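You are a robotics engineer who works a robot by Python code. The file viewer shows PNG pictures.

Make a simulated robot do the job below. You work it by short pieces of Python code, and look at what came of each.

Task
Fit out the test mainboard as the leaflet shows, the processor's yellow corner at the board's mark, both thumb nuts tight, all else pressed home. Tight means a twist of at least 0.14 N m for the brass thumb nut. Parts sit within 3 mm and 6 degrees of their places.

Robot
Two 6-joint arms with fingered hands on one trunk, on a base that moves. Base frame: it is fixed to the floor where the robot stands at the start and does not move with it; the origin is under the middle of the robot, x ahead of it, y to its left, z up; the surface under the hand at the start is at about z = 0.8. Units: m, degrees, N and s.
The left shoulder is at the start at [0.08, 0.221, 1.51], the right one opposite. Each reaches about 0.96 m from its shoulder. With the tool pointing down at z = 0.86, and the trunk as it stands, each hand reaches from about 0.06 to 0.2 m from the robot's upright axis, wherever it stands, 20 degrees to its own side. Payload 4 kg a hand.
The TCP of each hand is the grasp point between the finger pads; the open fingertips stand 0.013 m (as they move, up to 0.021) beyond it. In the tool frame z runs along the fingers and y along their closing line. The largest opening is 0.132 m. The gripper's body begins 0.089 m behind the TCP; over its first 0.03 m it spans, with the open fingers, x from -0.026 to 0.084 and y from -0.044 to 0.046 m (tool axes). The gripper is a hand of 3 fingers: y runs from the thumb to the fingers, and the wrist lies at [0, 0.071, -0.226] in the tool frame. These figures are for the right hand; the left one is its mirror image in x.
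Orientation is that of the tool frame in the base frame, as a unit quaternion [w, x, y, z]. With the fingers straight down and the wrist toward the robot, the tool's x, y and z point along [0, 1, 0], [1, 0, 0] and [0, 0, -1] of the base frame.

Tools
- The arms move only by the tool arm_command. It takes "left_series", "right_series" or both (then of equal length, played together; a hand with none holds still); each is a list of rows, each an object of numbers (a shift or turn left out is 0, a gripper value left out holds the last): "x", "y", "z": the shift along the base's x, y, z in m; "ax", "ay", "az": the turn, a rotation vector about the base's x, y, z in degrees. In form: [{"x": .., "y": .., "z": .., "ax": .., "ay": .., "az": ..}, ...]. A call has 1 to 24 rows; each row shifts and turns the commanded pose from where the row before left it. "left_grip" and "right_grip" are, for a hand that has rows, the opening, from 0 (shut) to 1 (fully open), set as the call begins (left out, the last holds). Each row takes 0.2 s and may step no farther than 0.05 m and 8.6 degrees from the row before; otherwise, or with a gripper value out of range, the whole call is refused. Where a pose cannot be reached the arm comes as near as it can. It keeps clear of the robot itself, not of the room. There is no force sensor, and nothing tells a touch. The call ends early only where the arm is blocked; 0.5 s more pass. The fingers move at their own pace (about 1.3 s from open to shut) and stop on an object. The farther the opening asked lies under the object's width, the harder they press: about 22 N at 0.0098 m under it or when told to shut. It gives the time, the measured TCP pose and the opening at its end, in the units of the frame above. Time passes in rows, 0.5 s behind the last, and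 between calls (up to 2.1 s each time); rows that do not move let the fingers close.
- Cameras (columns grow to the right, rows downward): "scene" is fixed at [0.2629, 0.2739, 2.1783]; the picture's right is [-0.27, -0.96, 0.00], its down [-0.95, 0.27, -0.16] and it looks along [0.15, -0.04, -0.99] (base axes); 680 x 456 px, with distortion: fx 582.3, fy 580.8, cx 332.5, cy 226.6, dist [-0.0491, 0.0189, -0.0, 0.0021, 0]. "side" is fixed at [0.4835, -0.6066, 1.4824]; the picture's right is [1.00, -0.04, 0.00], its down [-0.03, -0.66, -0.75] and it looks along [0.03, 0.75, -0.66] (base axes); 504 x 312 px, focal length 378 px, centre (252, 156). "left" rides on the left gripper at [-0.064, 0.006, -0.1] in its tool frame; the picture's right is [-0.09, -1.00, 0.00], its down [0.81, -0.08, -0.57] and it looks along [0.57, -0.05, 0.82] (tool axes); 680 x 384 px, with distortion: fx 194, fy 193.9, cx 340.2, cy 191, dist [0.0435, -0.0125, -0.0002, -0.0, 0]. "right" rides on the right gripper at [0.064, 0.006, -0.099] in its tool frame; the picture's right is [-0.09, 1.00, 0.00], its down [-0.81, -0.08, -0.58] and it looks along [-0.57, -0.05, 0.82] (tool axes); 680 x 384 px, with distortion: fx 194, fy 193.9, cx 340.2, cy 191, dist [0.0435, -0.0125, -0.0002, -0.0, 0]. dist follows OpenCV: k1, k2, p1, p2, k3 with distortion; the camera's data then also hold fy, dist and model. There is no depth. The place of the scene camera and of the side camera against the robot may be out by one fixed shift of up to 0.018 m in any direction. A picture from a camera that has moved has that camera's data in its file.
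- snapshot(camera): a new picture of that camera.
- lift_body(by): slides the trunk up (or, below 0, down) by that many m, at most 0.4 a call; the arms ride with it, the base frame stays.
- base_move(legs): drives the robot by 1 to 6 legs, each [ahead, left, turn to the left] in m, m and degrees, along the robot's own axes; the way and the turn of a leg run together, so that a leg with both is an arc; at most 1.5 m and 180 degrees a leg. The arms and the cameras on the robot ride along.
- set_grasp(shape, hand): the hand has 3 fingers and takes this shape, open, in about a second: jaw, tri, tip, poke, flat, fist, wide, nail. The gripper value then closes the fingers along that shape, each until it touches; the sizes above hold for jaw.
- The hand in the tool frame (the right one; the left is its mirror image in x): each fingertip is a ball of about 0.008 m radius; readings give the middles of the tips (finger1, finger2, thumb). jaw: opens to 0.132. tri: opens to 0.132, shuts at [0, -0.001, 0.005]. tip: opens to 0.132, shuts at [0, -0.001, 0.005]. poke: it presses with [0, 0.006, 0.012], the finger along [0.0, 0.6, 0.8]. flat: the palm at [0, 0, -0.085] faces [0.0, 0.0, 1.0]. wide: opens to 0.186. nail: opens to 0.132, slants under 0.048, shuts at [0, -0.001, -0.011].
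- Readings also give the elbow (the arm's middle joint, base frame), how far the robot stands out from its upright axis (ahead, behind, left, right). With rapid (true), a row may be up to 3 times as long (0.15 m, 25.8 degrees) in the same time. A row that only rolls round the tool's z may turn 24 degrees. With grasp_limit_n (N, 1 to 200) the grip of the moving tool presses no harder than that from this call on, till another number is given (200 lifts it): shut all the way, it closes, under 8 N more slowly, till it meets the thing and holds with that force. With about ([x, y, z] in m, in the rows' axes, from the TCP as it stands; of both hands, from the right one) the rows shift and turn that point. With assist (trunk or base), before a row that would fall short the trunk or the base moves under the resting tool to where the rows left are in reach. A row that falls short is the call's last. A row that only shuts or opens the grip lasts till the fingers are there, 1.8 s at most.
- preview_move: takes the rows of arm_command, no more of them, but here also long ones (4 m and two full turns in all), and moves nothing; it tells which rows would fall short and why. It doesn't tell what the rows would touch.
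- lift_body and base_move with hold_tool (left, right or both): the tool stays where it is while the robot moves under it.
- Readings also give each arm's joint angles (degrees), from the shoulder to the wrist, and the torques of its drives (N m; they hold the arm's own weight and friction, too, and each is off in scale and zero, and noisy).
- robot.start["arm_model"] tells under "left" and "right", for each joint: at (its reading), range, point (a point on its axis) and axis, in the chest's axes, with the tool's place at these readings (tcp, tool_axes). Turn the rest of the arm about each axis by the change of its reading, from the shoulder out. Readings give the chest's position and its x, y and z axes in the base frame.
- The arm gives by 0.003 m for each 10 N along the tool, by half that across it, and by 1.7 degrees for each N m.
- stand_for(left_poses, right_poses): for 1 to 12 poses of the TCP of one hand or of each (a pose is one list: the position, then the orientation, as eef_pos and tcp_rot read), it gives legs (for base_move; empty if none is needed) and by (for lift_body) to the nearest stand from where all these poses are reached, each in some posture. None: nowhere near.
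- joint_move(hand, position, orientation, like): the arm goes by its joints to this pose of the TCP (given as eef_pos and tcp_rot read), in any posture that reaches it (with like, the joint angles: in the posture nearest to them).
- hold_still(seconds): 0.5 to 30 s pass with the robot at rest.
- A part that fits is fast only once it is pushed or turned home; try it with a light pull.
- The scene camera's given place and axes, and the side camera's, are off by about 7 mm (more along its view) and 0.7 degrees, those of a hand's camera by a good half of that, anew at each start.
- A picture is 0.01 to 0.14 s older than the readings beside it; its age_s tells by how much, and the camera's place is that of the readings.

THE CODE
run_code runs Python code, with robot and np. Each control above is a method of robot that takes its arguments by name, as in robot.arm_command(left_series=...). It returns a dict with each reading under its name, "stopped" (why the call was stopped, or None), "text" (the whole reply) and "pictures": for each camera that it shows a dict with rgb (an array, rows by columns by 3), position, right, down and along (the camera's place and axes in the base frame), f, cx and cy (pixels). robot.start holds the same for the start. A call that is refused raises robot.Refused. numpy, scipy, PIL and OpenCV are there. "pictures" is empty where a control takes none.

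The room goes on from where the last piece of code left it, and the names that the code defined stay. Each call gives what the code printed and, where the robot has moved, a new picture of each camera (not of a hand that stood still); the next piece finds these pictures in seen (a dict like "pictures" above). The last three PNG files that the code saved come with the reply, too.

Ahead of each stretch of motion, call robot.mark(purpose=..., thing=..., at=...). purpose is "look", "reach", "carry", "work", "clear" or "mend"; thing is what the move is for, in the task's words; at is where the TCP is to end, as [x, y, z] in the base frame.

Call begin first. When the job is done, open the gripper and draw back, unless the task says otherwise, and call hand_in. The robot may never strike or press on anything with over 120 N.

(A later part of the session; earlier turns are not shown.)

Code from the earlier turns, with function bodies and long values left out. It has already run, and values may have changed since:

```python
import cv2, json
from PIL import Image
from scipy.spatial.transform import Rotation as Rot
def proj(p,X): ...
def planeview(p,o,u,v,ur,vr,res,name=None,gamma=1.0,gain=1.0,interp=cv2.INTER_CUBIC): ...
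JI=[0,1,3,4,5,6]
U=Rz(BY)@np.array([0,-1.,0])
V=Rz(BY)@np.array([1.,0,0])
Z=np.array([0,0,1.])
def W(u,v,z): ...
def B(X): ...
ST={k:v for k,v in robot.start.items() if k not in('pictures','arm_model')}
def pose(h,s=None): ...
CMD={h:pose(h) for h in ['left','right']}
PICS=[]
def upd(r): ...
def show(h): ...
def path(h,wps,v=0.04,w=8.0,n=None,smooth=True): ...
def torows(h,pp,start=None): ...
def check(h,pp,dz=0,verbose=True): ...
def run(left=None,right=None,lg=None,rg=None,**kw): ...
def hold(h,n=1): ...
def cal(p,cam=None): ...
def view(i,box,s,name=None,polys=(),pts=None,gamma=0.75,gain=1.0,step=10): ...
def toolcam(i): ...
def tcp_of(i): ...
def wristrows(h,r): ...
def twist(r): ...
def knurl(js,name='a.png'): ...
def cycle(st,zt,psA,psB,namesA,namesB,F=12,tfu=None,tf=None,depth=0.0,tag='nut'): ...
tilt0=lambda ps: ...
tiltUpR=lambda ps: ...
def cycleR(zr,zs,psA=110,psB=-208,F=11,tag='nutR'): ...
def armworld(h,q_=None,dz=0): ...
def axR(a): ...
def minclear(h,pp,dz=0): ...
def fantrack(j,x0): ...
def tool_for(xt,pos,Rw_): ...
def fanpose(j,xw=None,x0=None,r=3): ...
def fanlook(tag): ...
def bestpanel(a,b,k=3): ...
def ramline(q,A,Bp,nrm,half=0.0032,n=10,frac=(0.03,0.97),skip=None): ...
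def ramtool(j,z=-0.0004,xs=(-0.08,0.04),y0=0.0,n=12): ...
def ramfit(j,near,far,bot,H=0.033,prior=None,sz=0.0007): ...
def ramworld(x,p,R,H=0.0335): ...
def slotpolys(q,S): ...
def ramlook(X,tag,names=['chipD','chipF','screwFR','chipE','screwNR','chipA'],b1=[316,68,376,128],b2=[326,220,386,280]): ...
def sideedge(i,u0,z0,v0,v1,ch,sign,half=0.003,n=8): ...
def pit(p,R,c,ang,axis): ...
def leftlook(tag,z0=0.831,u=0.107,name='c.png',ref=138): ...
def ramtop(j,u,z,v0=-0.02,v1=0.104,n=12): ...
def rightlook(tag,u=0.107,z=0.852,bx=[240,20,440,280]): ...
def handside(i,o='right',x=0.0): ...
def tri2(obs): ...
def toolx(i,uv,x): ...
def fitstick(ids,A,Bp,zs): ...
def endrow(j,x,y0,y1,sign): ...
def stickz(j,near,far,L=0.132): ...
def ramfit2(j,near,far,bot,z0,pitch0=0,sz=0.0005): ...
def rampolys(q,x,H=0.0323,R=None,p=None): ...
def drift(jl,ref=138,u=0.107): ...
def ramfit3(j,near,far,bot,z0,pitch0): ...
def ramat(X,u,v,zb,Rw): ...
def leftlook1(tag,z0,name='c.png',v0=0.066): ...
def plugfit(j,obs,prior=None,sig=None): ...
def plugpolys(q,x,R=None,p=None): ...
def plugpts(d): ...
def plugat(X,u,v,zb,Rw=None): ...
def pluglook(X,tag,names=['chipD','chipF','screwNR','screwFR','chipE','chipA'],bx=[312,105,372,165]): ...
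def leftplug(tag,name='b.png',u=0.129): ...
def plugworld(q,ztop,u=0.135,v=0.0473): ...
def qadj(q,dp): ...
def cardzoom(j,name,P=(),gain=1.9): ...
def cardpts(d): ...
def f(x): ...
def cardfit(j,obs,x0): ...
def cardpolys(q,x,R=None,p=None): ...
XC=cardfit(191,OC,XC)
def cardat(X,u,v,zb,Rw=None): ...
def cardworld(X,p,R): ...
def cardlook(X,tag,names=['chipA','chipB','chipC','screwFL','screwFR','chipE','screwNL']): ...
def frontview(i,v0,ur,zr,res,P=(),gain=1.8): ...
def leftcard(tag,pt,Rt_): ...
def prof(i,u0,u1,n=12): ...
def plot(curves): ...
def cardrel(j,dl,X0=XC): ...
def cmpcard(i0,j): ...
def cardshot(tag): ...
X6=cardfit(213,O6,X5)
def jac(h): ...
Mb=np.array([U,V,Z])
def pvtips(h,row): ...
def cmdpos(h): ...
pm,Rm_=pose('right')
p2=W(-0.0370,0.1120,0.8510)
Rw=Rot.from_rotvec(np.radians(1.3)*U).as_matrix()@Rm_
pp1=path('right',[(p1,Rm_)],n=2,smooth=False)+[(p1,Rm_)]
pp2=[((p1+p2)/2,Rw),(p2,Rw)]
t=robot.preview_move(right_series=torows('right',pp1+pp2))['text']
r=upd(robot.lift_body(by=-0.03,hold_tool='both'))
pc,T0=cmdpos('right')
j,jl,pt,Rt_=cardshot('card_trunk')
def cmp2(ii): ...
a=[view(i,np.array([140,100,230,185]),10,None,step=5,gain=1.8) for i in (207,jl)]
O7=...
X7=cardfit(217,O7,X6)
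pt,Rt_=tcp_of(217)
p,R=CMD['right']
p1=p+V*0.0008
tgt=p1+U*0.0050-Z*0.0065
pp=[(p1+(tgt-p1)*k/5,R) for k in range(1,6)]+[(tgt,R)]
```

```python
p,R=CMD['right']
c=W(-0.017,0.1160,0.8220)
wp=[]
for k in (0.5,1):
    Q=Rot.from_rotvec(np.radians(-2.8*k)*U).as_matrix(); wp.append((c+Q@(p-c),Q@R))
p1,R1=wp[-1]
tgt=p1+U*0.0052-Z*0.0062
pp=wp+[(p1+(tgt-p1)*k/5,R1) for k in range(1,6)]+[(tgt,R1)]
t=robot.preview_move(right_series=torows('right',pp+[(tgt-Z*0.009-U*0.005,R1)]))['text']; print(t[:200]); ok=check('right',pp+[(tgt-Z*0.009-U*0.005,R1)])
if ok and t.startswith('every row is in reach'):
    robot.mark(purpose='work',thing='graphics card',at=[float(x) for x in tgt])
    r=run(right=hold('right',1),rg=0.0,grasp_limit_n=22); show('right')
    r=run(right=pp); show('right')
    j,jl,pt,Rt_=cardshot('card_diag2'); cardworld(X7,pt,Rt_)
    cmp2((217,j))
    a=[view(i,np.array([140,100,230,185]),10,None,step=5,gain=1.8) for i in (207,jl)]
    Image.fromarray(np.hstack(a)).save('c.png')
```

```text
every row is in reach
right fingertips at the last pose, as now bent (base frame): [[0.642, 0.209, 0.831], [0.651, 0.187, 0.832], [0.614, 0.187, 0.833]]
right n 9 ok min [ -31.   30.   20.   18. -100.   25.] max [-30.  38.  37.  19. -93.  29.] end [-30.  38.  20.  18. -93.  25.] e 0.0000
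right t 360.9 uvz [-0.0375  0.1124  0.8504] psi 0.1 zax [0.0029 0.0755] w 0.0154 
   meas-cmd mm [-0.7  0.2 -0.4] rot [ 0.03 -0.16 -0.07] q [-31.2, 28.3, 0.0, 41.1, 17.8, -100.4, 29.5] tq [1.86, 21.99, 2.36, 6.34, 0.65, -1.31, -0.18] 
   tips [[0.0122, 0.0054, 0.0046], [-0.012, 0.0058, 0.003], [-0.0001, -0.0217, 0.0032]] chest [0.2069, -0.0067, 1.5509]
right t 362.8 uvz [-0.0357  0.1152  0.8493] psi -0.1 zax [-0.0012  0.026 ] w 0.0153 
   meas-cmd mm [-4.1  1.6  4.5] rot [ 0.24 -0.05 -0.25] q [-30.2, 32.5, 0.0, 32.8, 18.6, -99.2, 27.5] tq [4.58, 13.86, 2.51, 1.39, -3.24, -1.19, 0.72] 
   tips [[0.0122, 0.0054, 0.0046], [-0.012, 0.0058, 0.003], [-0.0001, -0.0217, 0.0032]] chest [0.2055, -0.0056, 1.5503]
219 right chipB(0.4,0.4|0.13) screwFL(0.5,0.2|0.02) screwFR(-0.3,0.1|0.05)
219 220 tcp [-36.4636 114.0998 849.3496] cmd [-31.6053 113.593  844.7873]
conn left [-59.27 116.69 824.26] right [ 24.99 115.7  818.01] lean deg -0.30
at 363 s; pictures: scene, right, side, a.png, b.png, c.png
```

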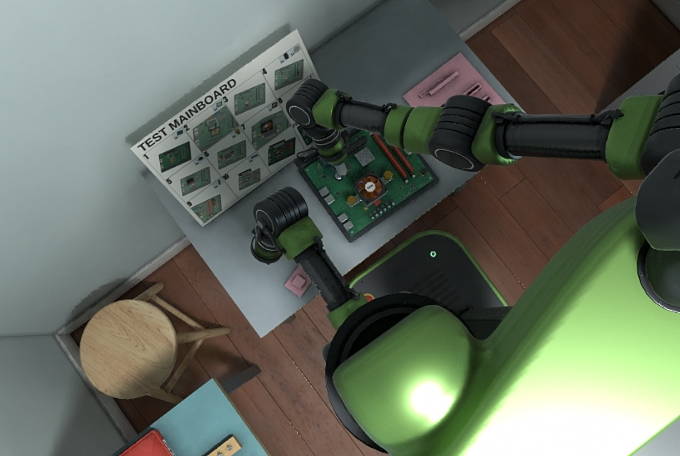

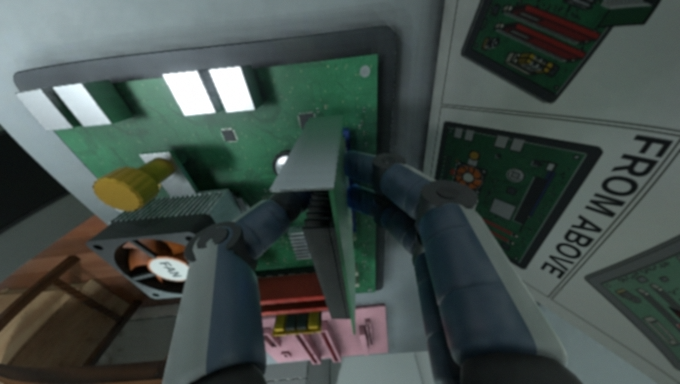

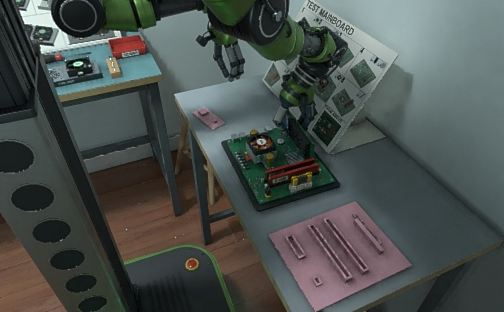

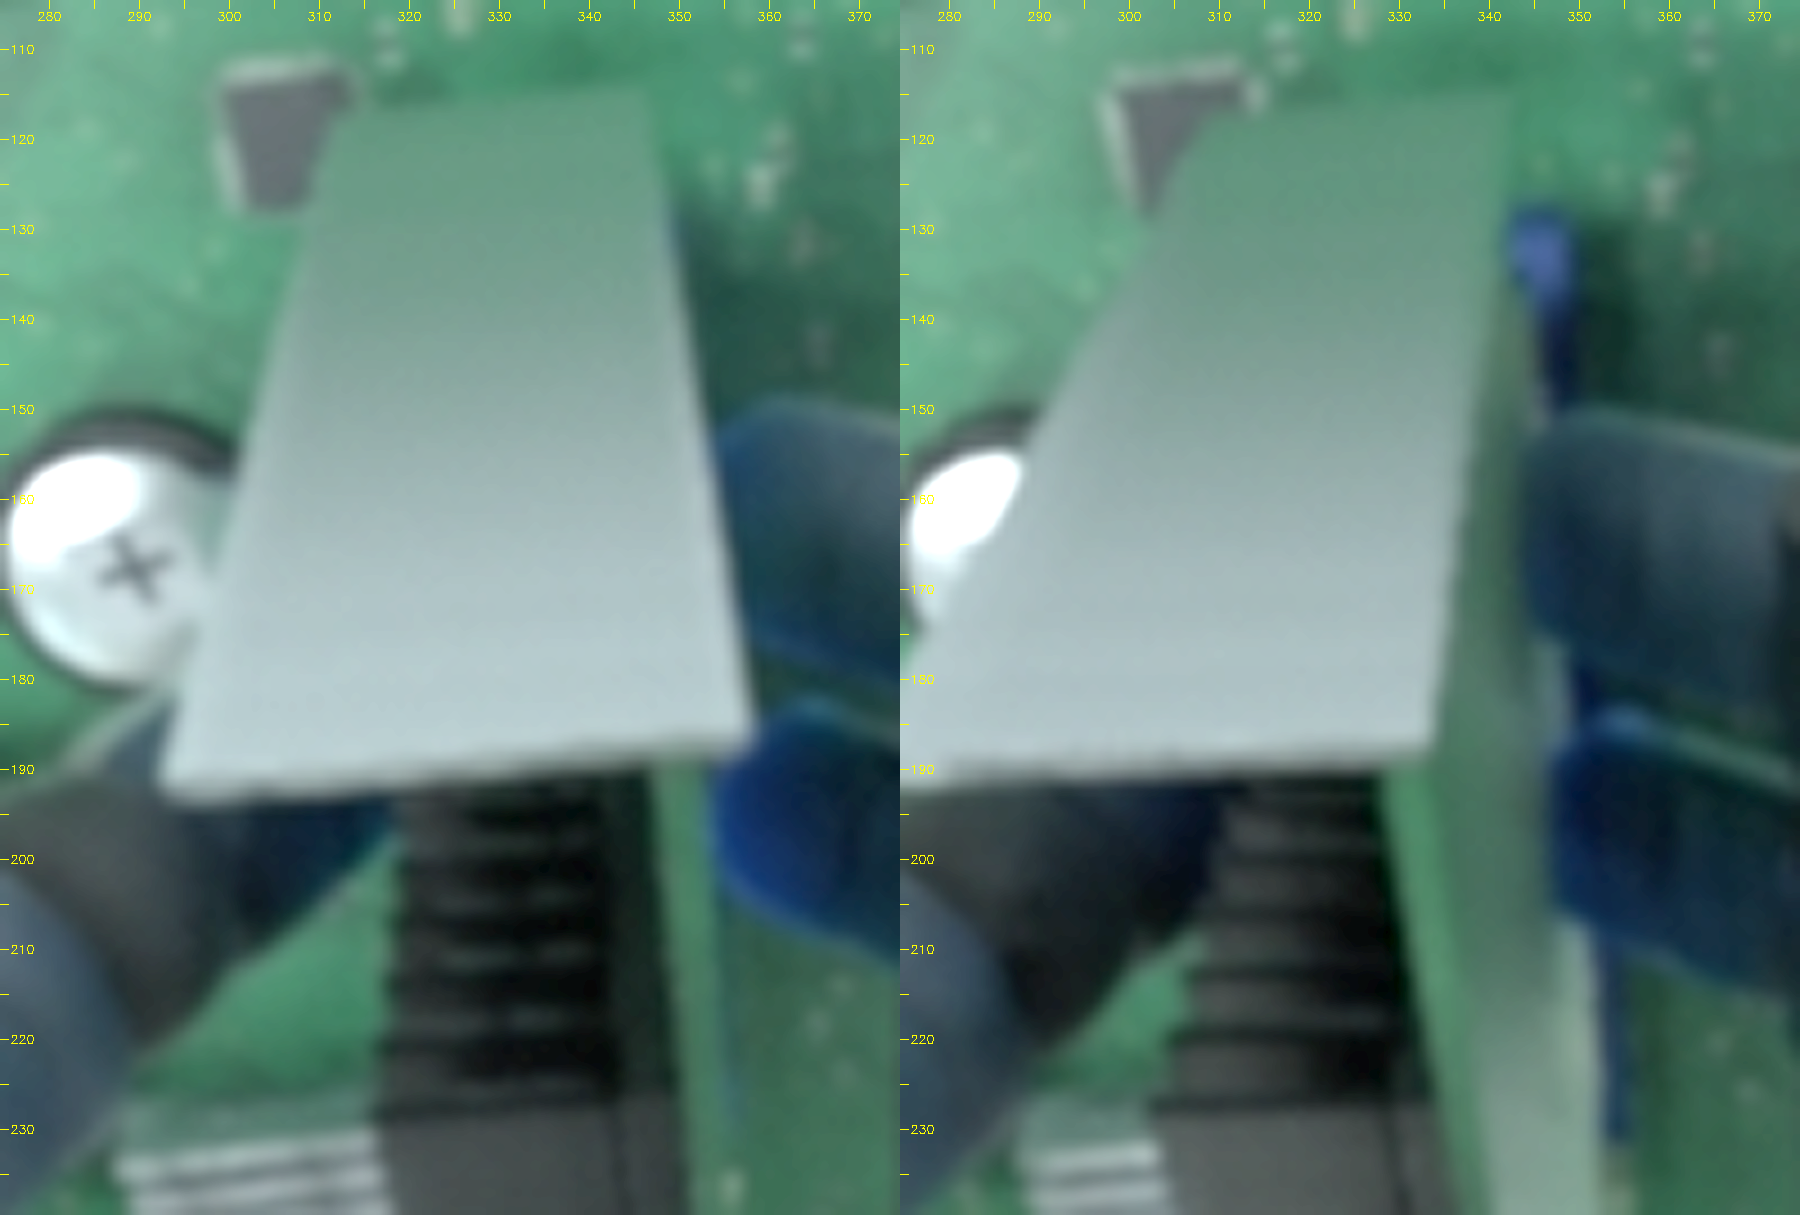

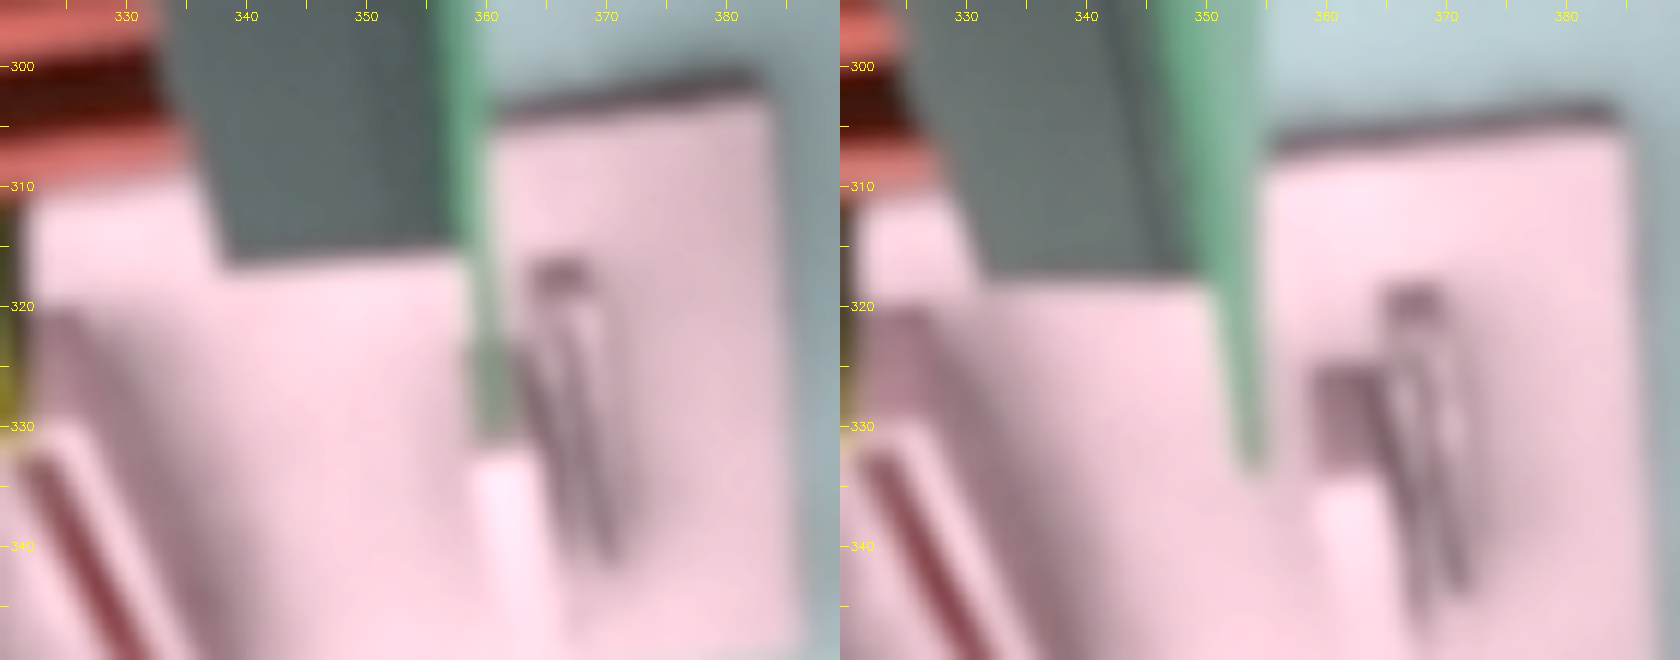

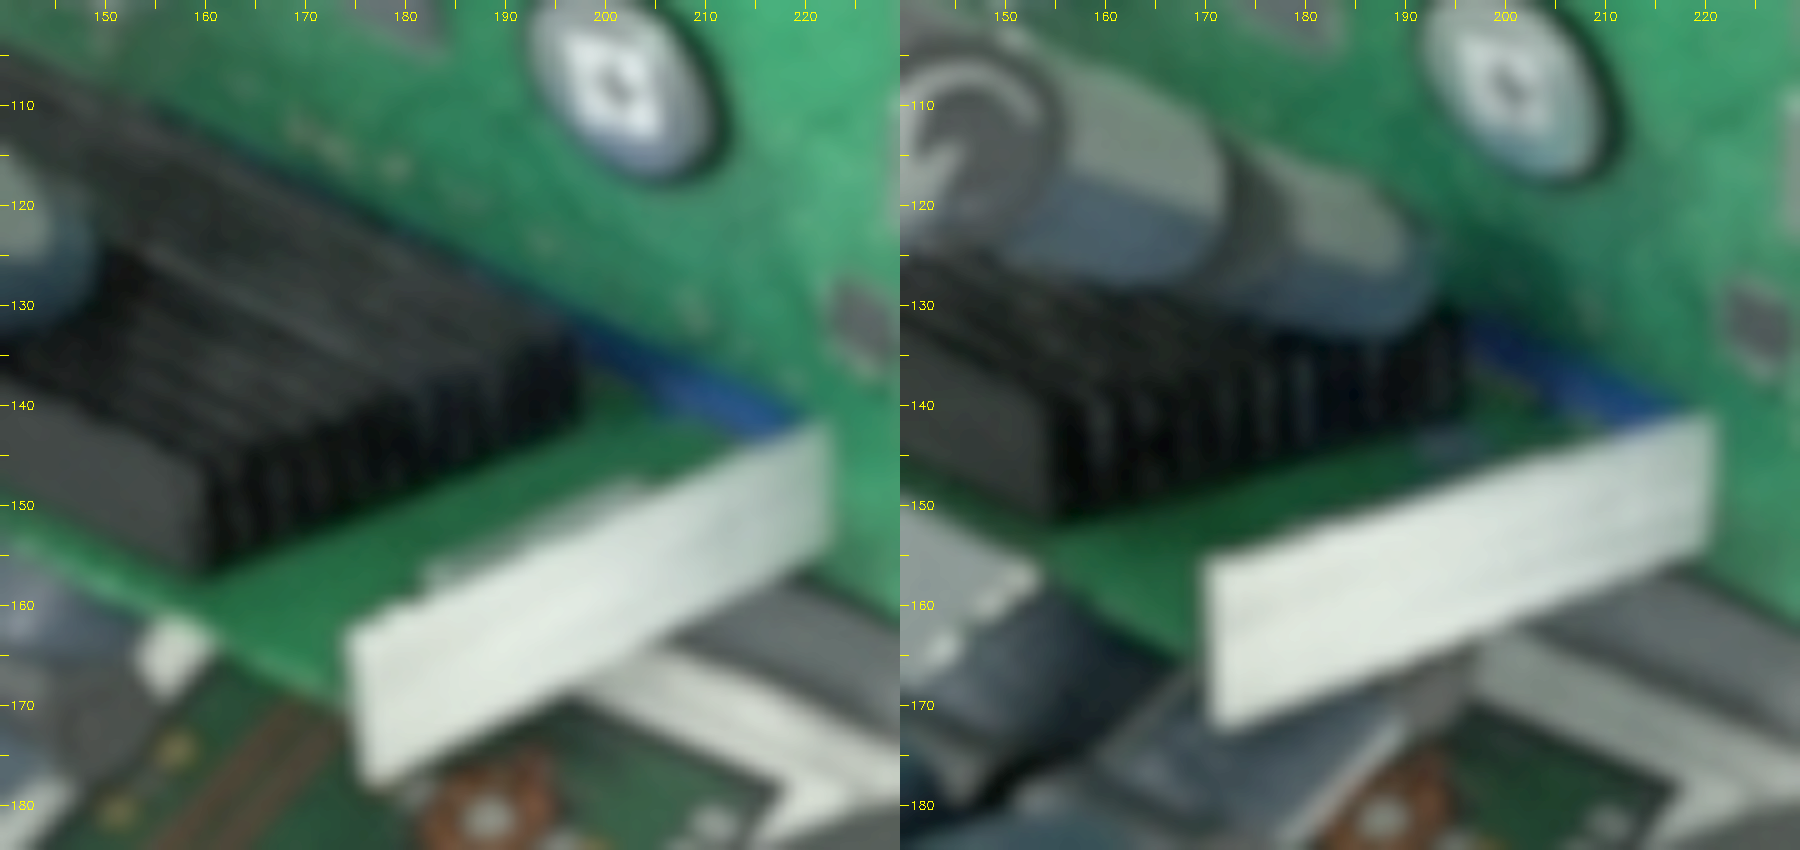

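```python
O8={'btf':(333.5,188),'bbn':(308.8,117.5),'bbf':(342,115),'ftnl':(302.5,228.3),'ftbl':(334.7,227.3),'ftnr':(331.3,317.8),'ftbr':(350.8,318.3),'ptr':(353.8,333.8)}
X8=cardfit(219,O8,X7); pt,Rt_=tcp_of(219); cardworld(X8,pt,Rt_)
def force(h,t0):
    J=jac(h); dt=(np.array(ST[h+'_joint torques'])-np.array(t0))[JI]; F=Mb@np.linalg.lstsq(J[:,:3],dt,rcond=None)[0]; print('F uvz',np.round(F,1),'res',np.round(dt-J[:,:3]@(Mb.T@F),1)); return F
force('right',[1.7,23.5,2,6.0,0.2,-0.5,-0.25])
a=view(219,np.array([260,105,375,240]),8,None,step=5,gain=1.8,polys=cardpolys(toolcam(219),X8))
Image.fromarray(a).save('a.png')
# the card in hand, seen from the left before it went in
view(193,np.array([60,70,240,200]),9,'b.png',step=5,gain=2.0)
view(188,np.array([200,0,480,384]),3,'c.png',step=20,gain=1.5);
```

```text
card in tool mm [  5.46  -3.75 -38.33] deg [-3.3   3.5   0.31] res [-0.6  0.3 -0.6  0.3  0.3 -0.  -0.4 -0.3  1.7 -0.2 -0.3 -0.2  0.2 -0.3 -0.3  0.6]
conn left [-58.81 115.56 824.49] right [ 25.53 115.25 819.23] lean deg -4.74
F uvz [  9.7  -1.1 -11.3] res [-0.6 -0.2  0.5 -1.2 -0.1  0.1]
at 363 s; pictures: a.png, b.png, c.png
```

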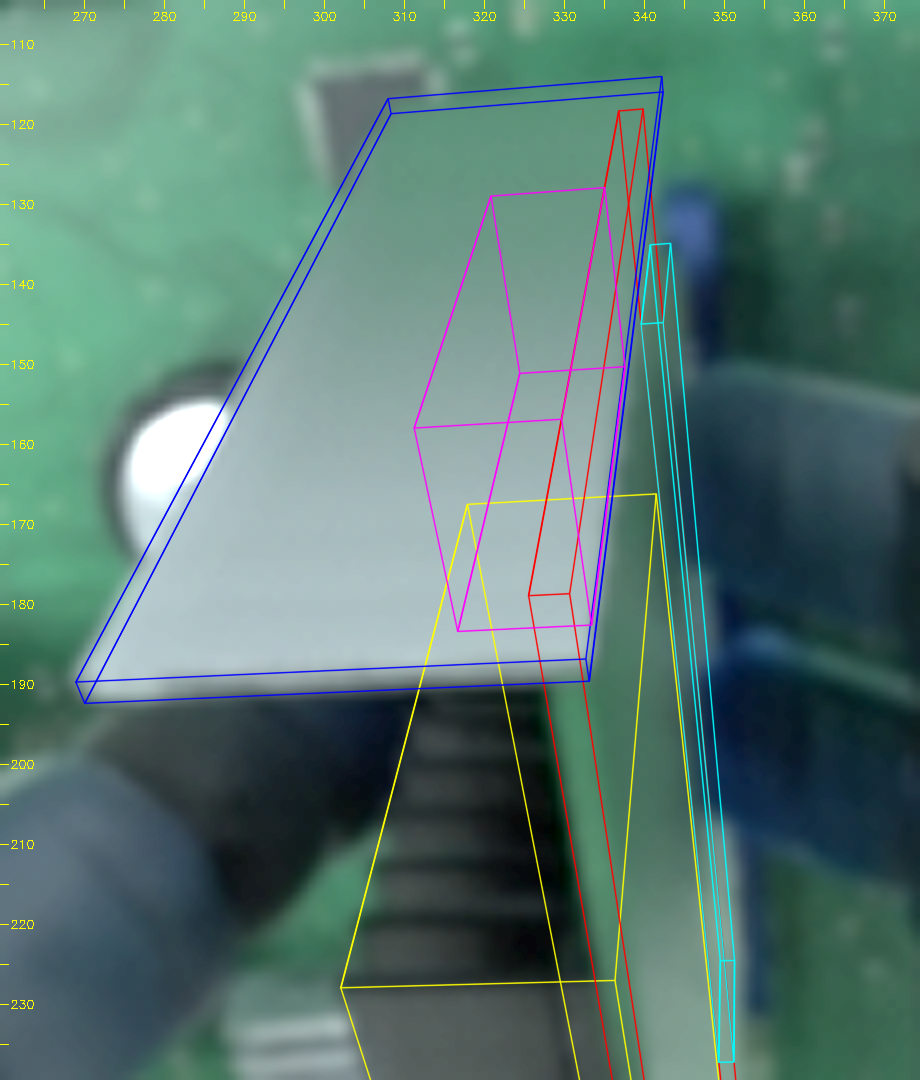

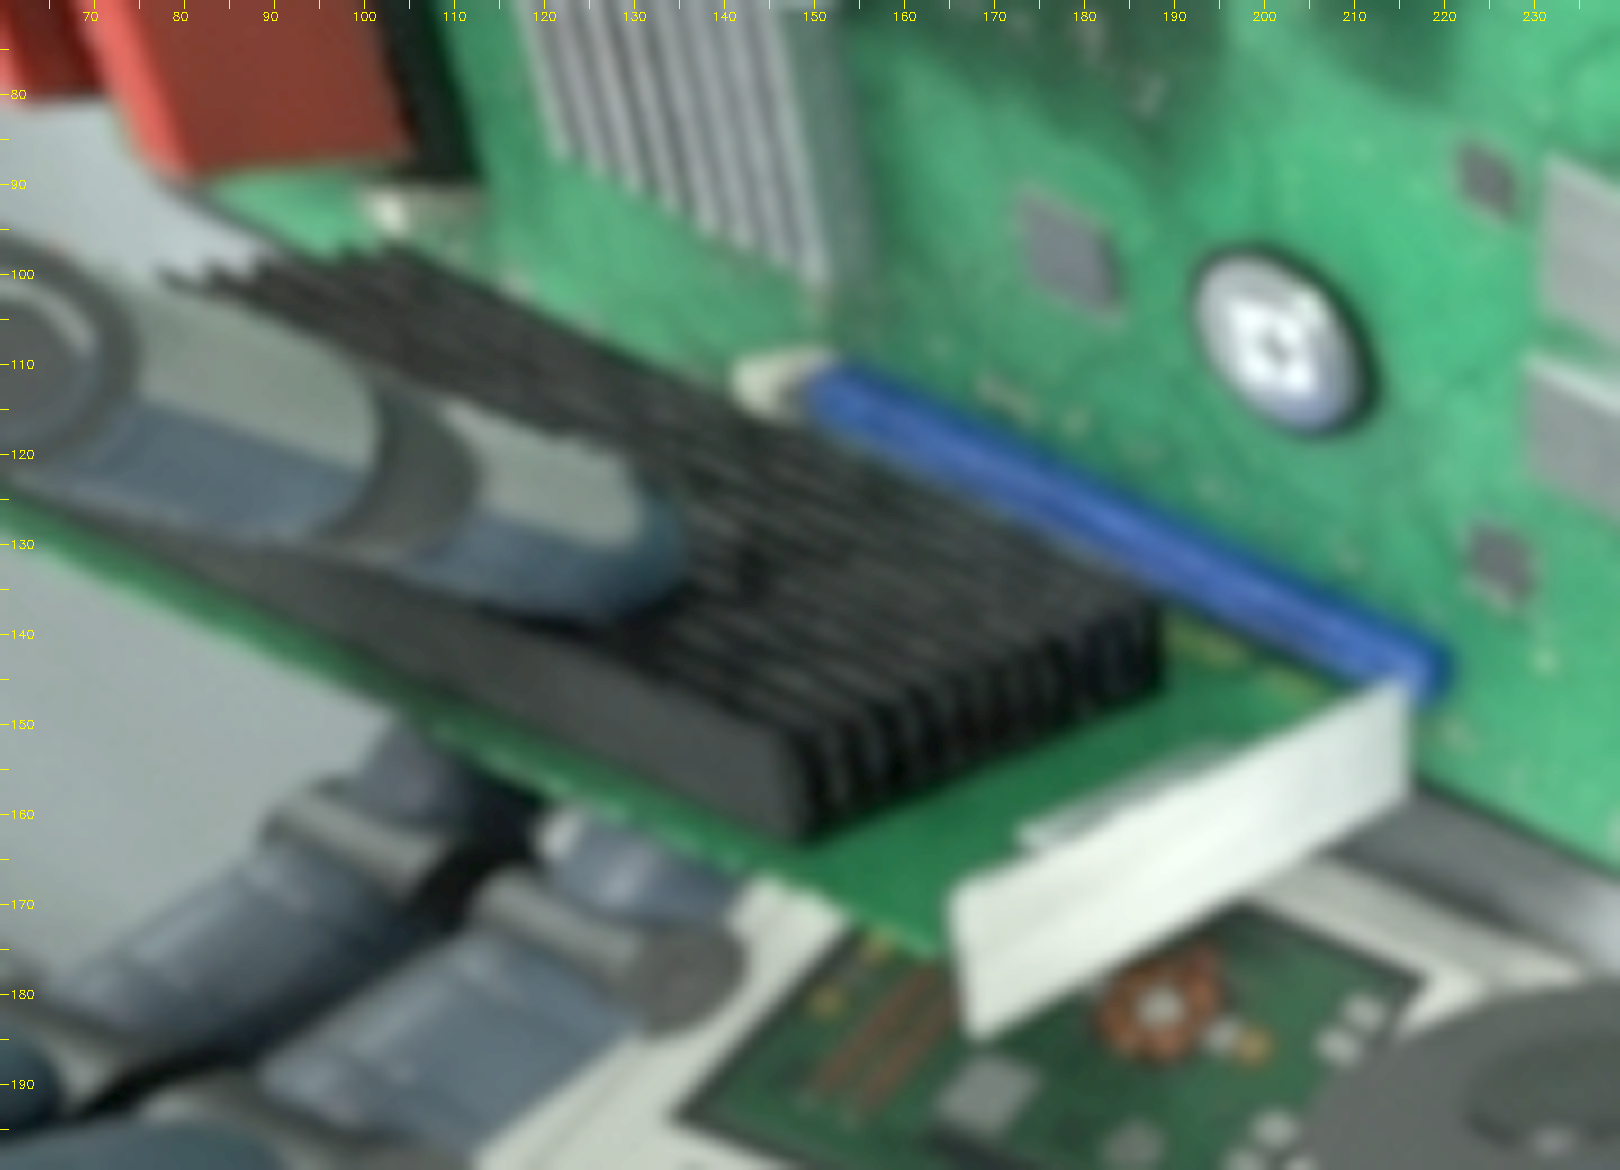

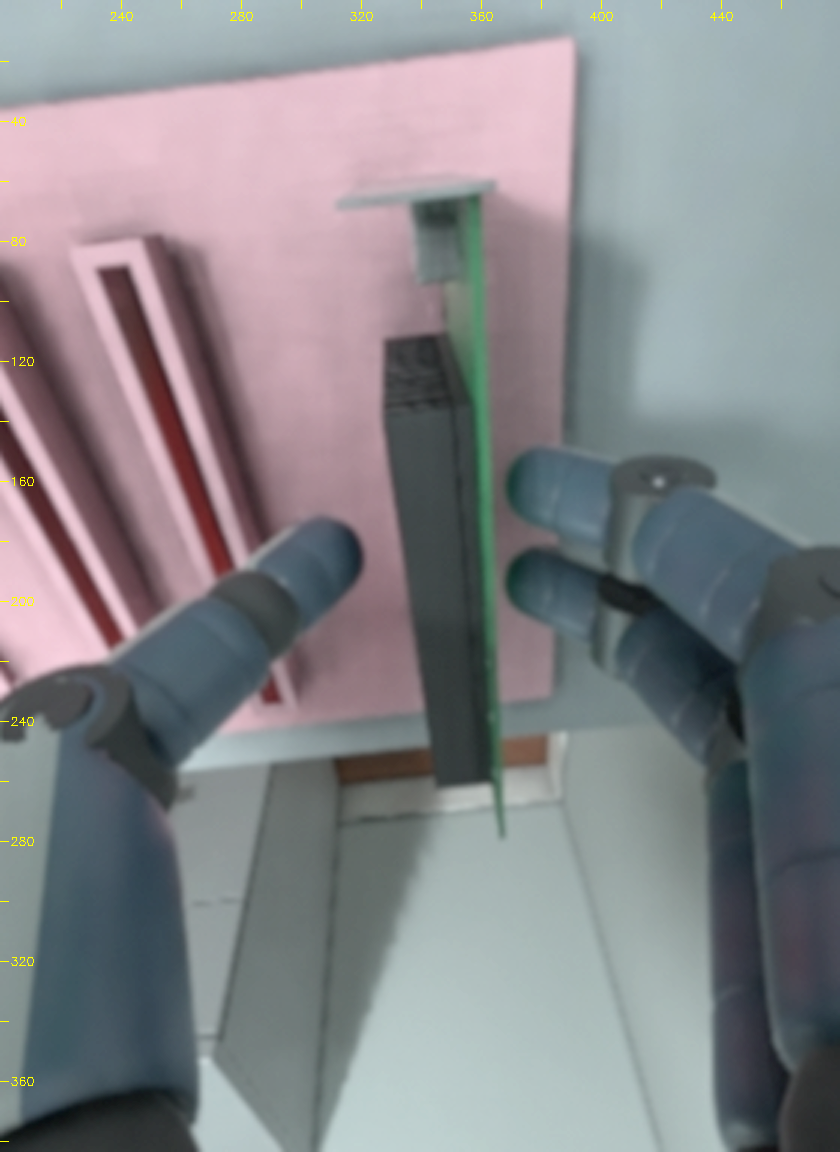

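```python
def cardplane(i,ir,X,ur,zr,res,y=0.0,gain=2.0):
    p,R=tcp_of(ir); Rm=R@Rot.from_rotvec(X[3:]).as_matrix(); c=p+R@X[:3]
    im=planeview(cal(i),c+Rm[:,1]*y,-Rm[:,0],-Rm[:,2],ur,zr,res,None,0.7,gain).copy()
    for u in np.arange(np.ceil(ur[0]*200),ur[1]*200)*0.005:
        Xp=int((u-ur[0])/res); cv2.line(im,(Xp,0),(Xp,8),(255,255,0),1); cv2.putText(im,'%d'%round(u*1e3),(Xp-10,20),0,0.35,(255,255,0),1)
    for z in np.arange(np.ceil(zr[0]*200),zr[1]*200)*0.005:
        Y=int((zr[1]-z)/res); cv2.line(im,(0,Y),(8,Y),(255,255,0),1); cv2.putText(im,'%d'%round(z*1e3),(10,Y+3),0,0.35,(255,255,0),1)
    return im
ims=[cardplane(i,i-1,XC,(-0.035,0.03),(-0.075,-0.04),0.00007) for i in (193,195,197,199)]
Image.fromarray(np.vstack([np.hstack(ims[:2]),np.hstack(ims[2:])])).save('a.png')
# best pictures of the empty blue slot
cand=[]
for i,pp_ in enumerate(PICS) if isinstance(PICS,list) else PICS.items():
    if pp_.get('cam') in ('left','right') and i<190:
        try:
            q=cal(i); P=W(-0.046,0.1162,0.8245); d=np.linalg.norm(P-np.array(q['position'])); uv=proj(q,P[None])[0]
            if 20<uv[0]<660 and 20<uv[1]<364 and (P-np.array(q['position']))@np.array(q['along'])>0: cand.append((round(d,3),i,pp_['cam'],pp_.get('tag'),np.round(B(np.array(q['position']))*1e3)))
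        except Exception as e: pass
for c_ in sorted(cand,key=lambda x:x[0])[:25]: print(c_)
```

```text
(np.float64(0.141), 42, 'left', 'bat low', array([-26.,  13., 919.]))
(np.float64(0.141), 44, 'left', 'bat press', array([-22.,  14., 918.]))
(np.float64(0.145), 41, 'left', 'bat over holder', array([-26.,  16., 927.]))
(np.float64(0.147), 43, 'left', 'bat released', array([-26.,  14., 928.]))
(np.float64(0.165), 74, 'left', 'nut2 turn1', array([ -0.,  37., 962.]))
(np.float64(0.166), 73, 'left', 'nut2 lower', array([-103.,   43.,  962.]))
(np.float64(0.167), 72, 'left', 'nut2 on stud', array([-103.,   42.,  963.]))
(np.float64(0.167), 84, 'left', 'nut regrip', array([-104.,   42.,  962.]))
(np.float64(0.168), 82, 'left', 'nut regrip', array([-106.,   39.,  962.]))
(np.float64(0.168), 86, 'left', 'nut regrip', array([-104.,   40.,  962.]))
(np.float64(0.17), 78, 'left', 'nut2 regrip', array([-104.,   41.,  965.]))
(np.float64(0.172), 45, 'left', 'bat done', array([-25.,  12., 960.]))
(np.float64(0.174), 89, 'left', 'nut tight a', array([  5.,  17., 959.]))
(np.float64(0.175), 71, 'left', 'nut2 over stud', array([-107.,   41.,  971.]))
(np.float64(0.179), 124, 'right', 'fan pressed', array([-70.,   3., 961.]))
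(np.float64(0.18), 123, 'right', 'fan down', array([-70.,   2., 962.]))
(np.float64(0.181), 125, 'right', 'fan pull', array([-70.,   2., 963.]))
(np.float64(0.186), 122, 'right', 'fan above pins', array([-69.,   2., 970.]))
(np.float64(0.189), 87, 'left', 'nut stroke', array([-114.,    4.,  960.]))
(np.float64(0.19), 83, 'left', 'nut stroke', array([-116.,    4.,  961.]))
(np.float64(0.19), 85, 'left', 'nut stroke', array([-116.,    4.,  961.]))
(np.float64(0.191), 121, 'right', 'fan over pins', array([-72.,   2., 975.]))
(np.float64(0.192), 90, 'left', 'nut tight b', array([  5., -12., 959.]))
(np.float64(0.193), 34, 'left', 'behind lid', array([ 36.,   8., 963.]))
(np.float64(0.195), 81, 'left', 'knurl b', array([-117.,   -3.,  961.]))
at 363 s; pictures: a.png
```

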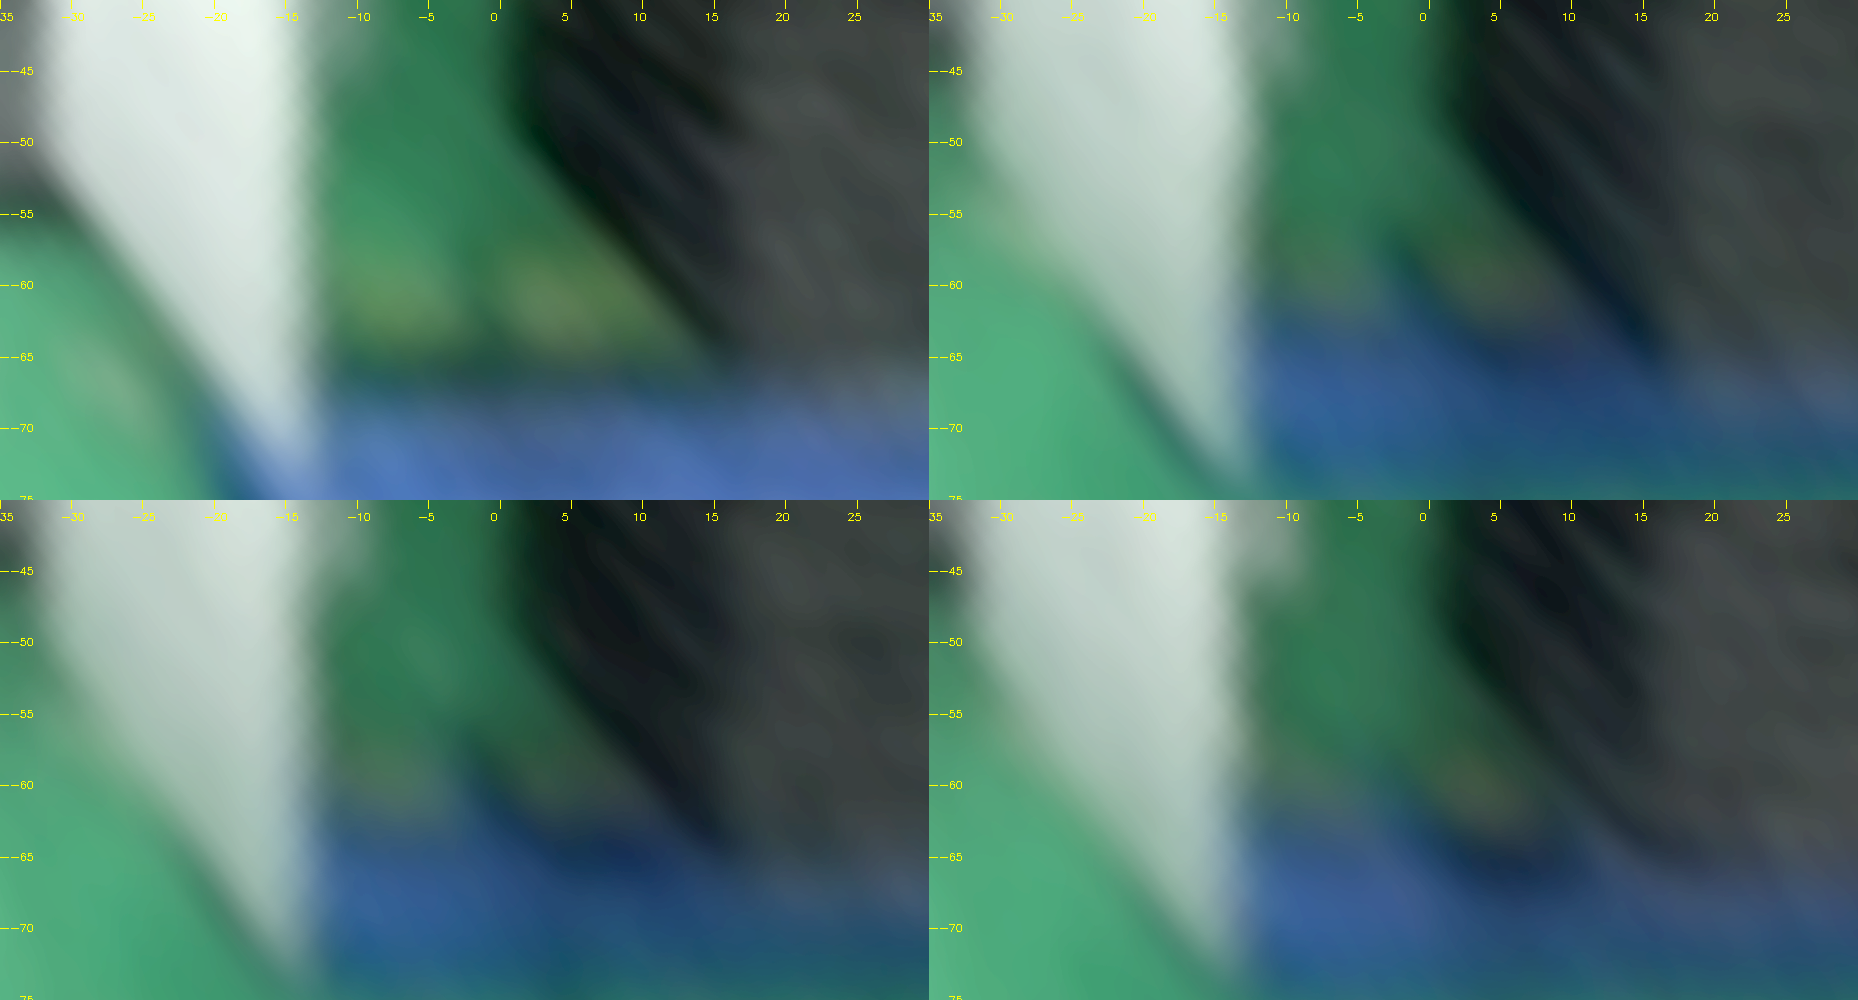

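```python
p,R=CMD['right']
tgt=p+U*0.0036-Z*0.0024+V*0.0005
pp=[(p+(tgt-p)*k/3,R) for k in range(1,4)]+[(tgt,R)]
t=robot.preview_move(right_series=torows('right',pp))['text']; print(t[:60])
if t.startswith('every row is in reach'):
    robot.mark(purpose='work',thing='graphics card',at=[float(x) for x in tgt])
    r=run(right=pp); show('right'); force('right',[1.7,23.5,2,6.0,0.2,-0.5,-0.25])
    j,jl,pt,Rt_=cardshot('card_diag3'); cardworld(X8,pt,Rt_)
    def cmp2(ii):
        Image.fromarray(np.hstack([view(i,np.array([262,105,365,240]),9,None,step=5,gain=1.8) for i in ii])).save('a.png')
        Image.fromarray(np.hstack([view(i,np.array([315,295,385,350]),12,None,step=5,gain=1.8) for i in ii])).save('b.png')
    cmp2((219,j))
    a=[view(i,np.array([140,100,230,185]),10,None,step=5,gain=1.8) for i in (220,jl)]
    Image.fromarray(np.hstack(a)).save('c.png')
```

```text
every row is in reach
right fingertips at the last pose, as 
right t 363.7 uvz [-0.0355  0.1138  0.8485] psi -0.0 zax [-0.0045  0.0237] w 0.0157 
   meas-cmd mm [-7.5 -0.3  6.1] rot [ 0.37  0.14 -0.16] q [-29.9, 32.7, 0.0, 32.2, 18.7, -98.9, 27.0] tq [7.38, 11.4, 2.32, -0.12, -5.67, -1.0, 1.26] 
   tips [[0.0128, 0.0043, 0.0049], [-0.0123, 0.005, 0.0037], [-0.0001, -0.0217, 0.0032]] chest [0.204, -0.004, 1.5511]
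F uvz [ 15.9   1.6 -15.7] res [-1.  -0.   0.3 -2.  -0.1  0.1]
221 right chipB(0.5,-0.9|0.07) screwFL(0.4,-0.7|0.01) screwFR(0.9,-0.9|0.03)
221 222 tcp [-36.2201 114.6045 848.9435] cmd [-28.0053 114.093  842.3873]
conn left [-58.67 116.05 824.19] right [ 25.64 115.81 818.55] lean deg -4.75
at 364 s; pictures: scene, side, a.png, b.png, c.png
```

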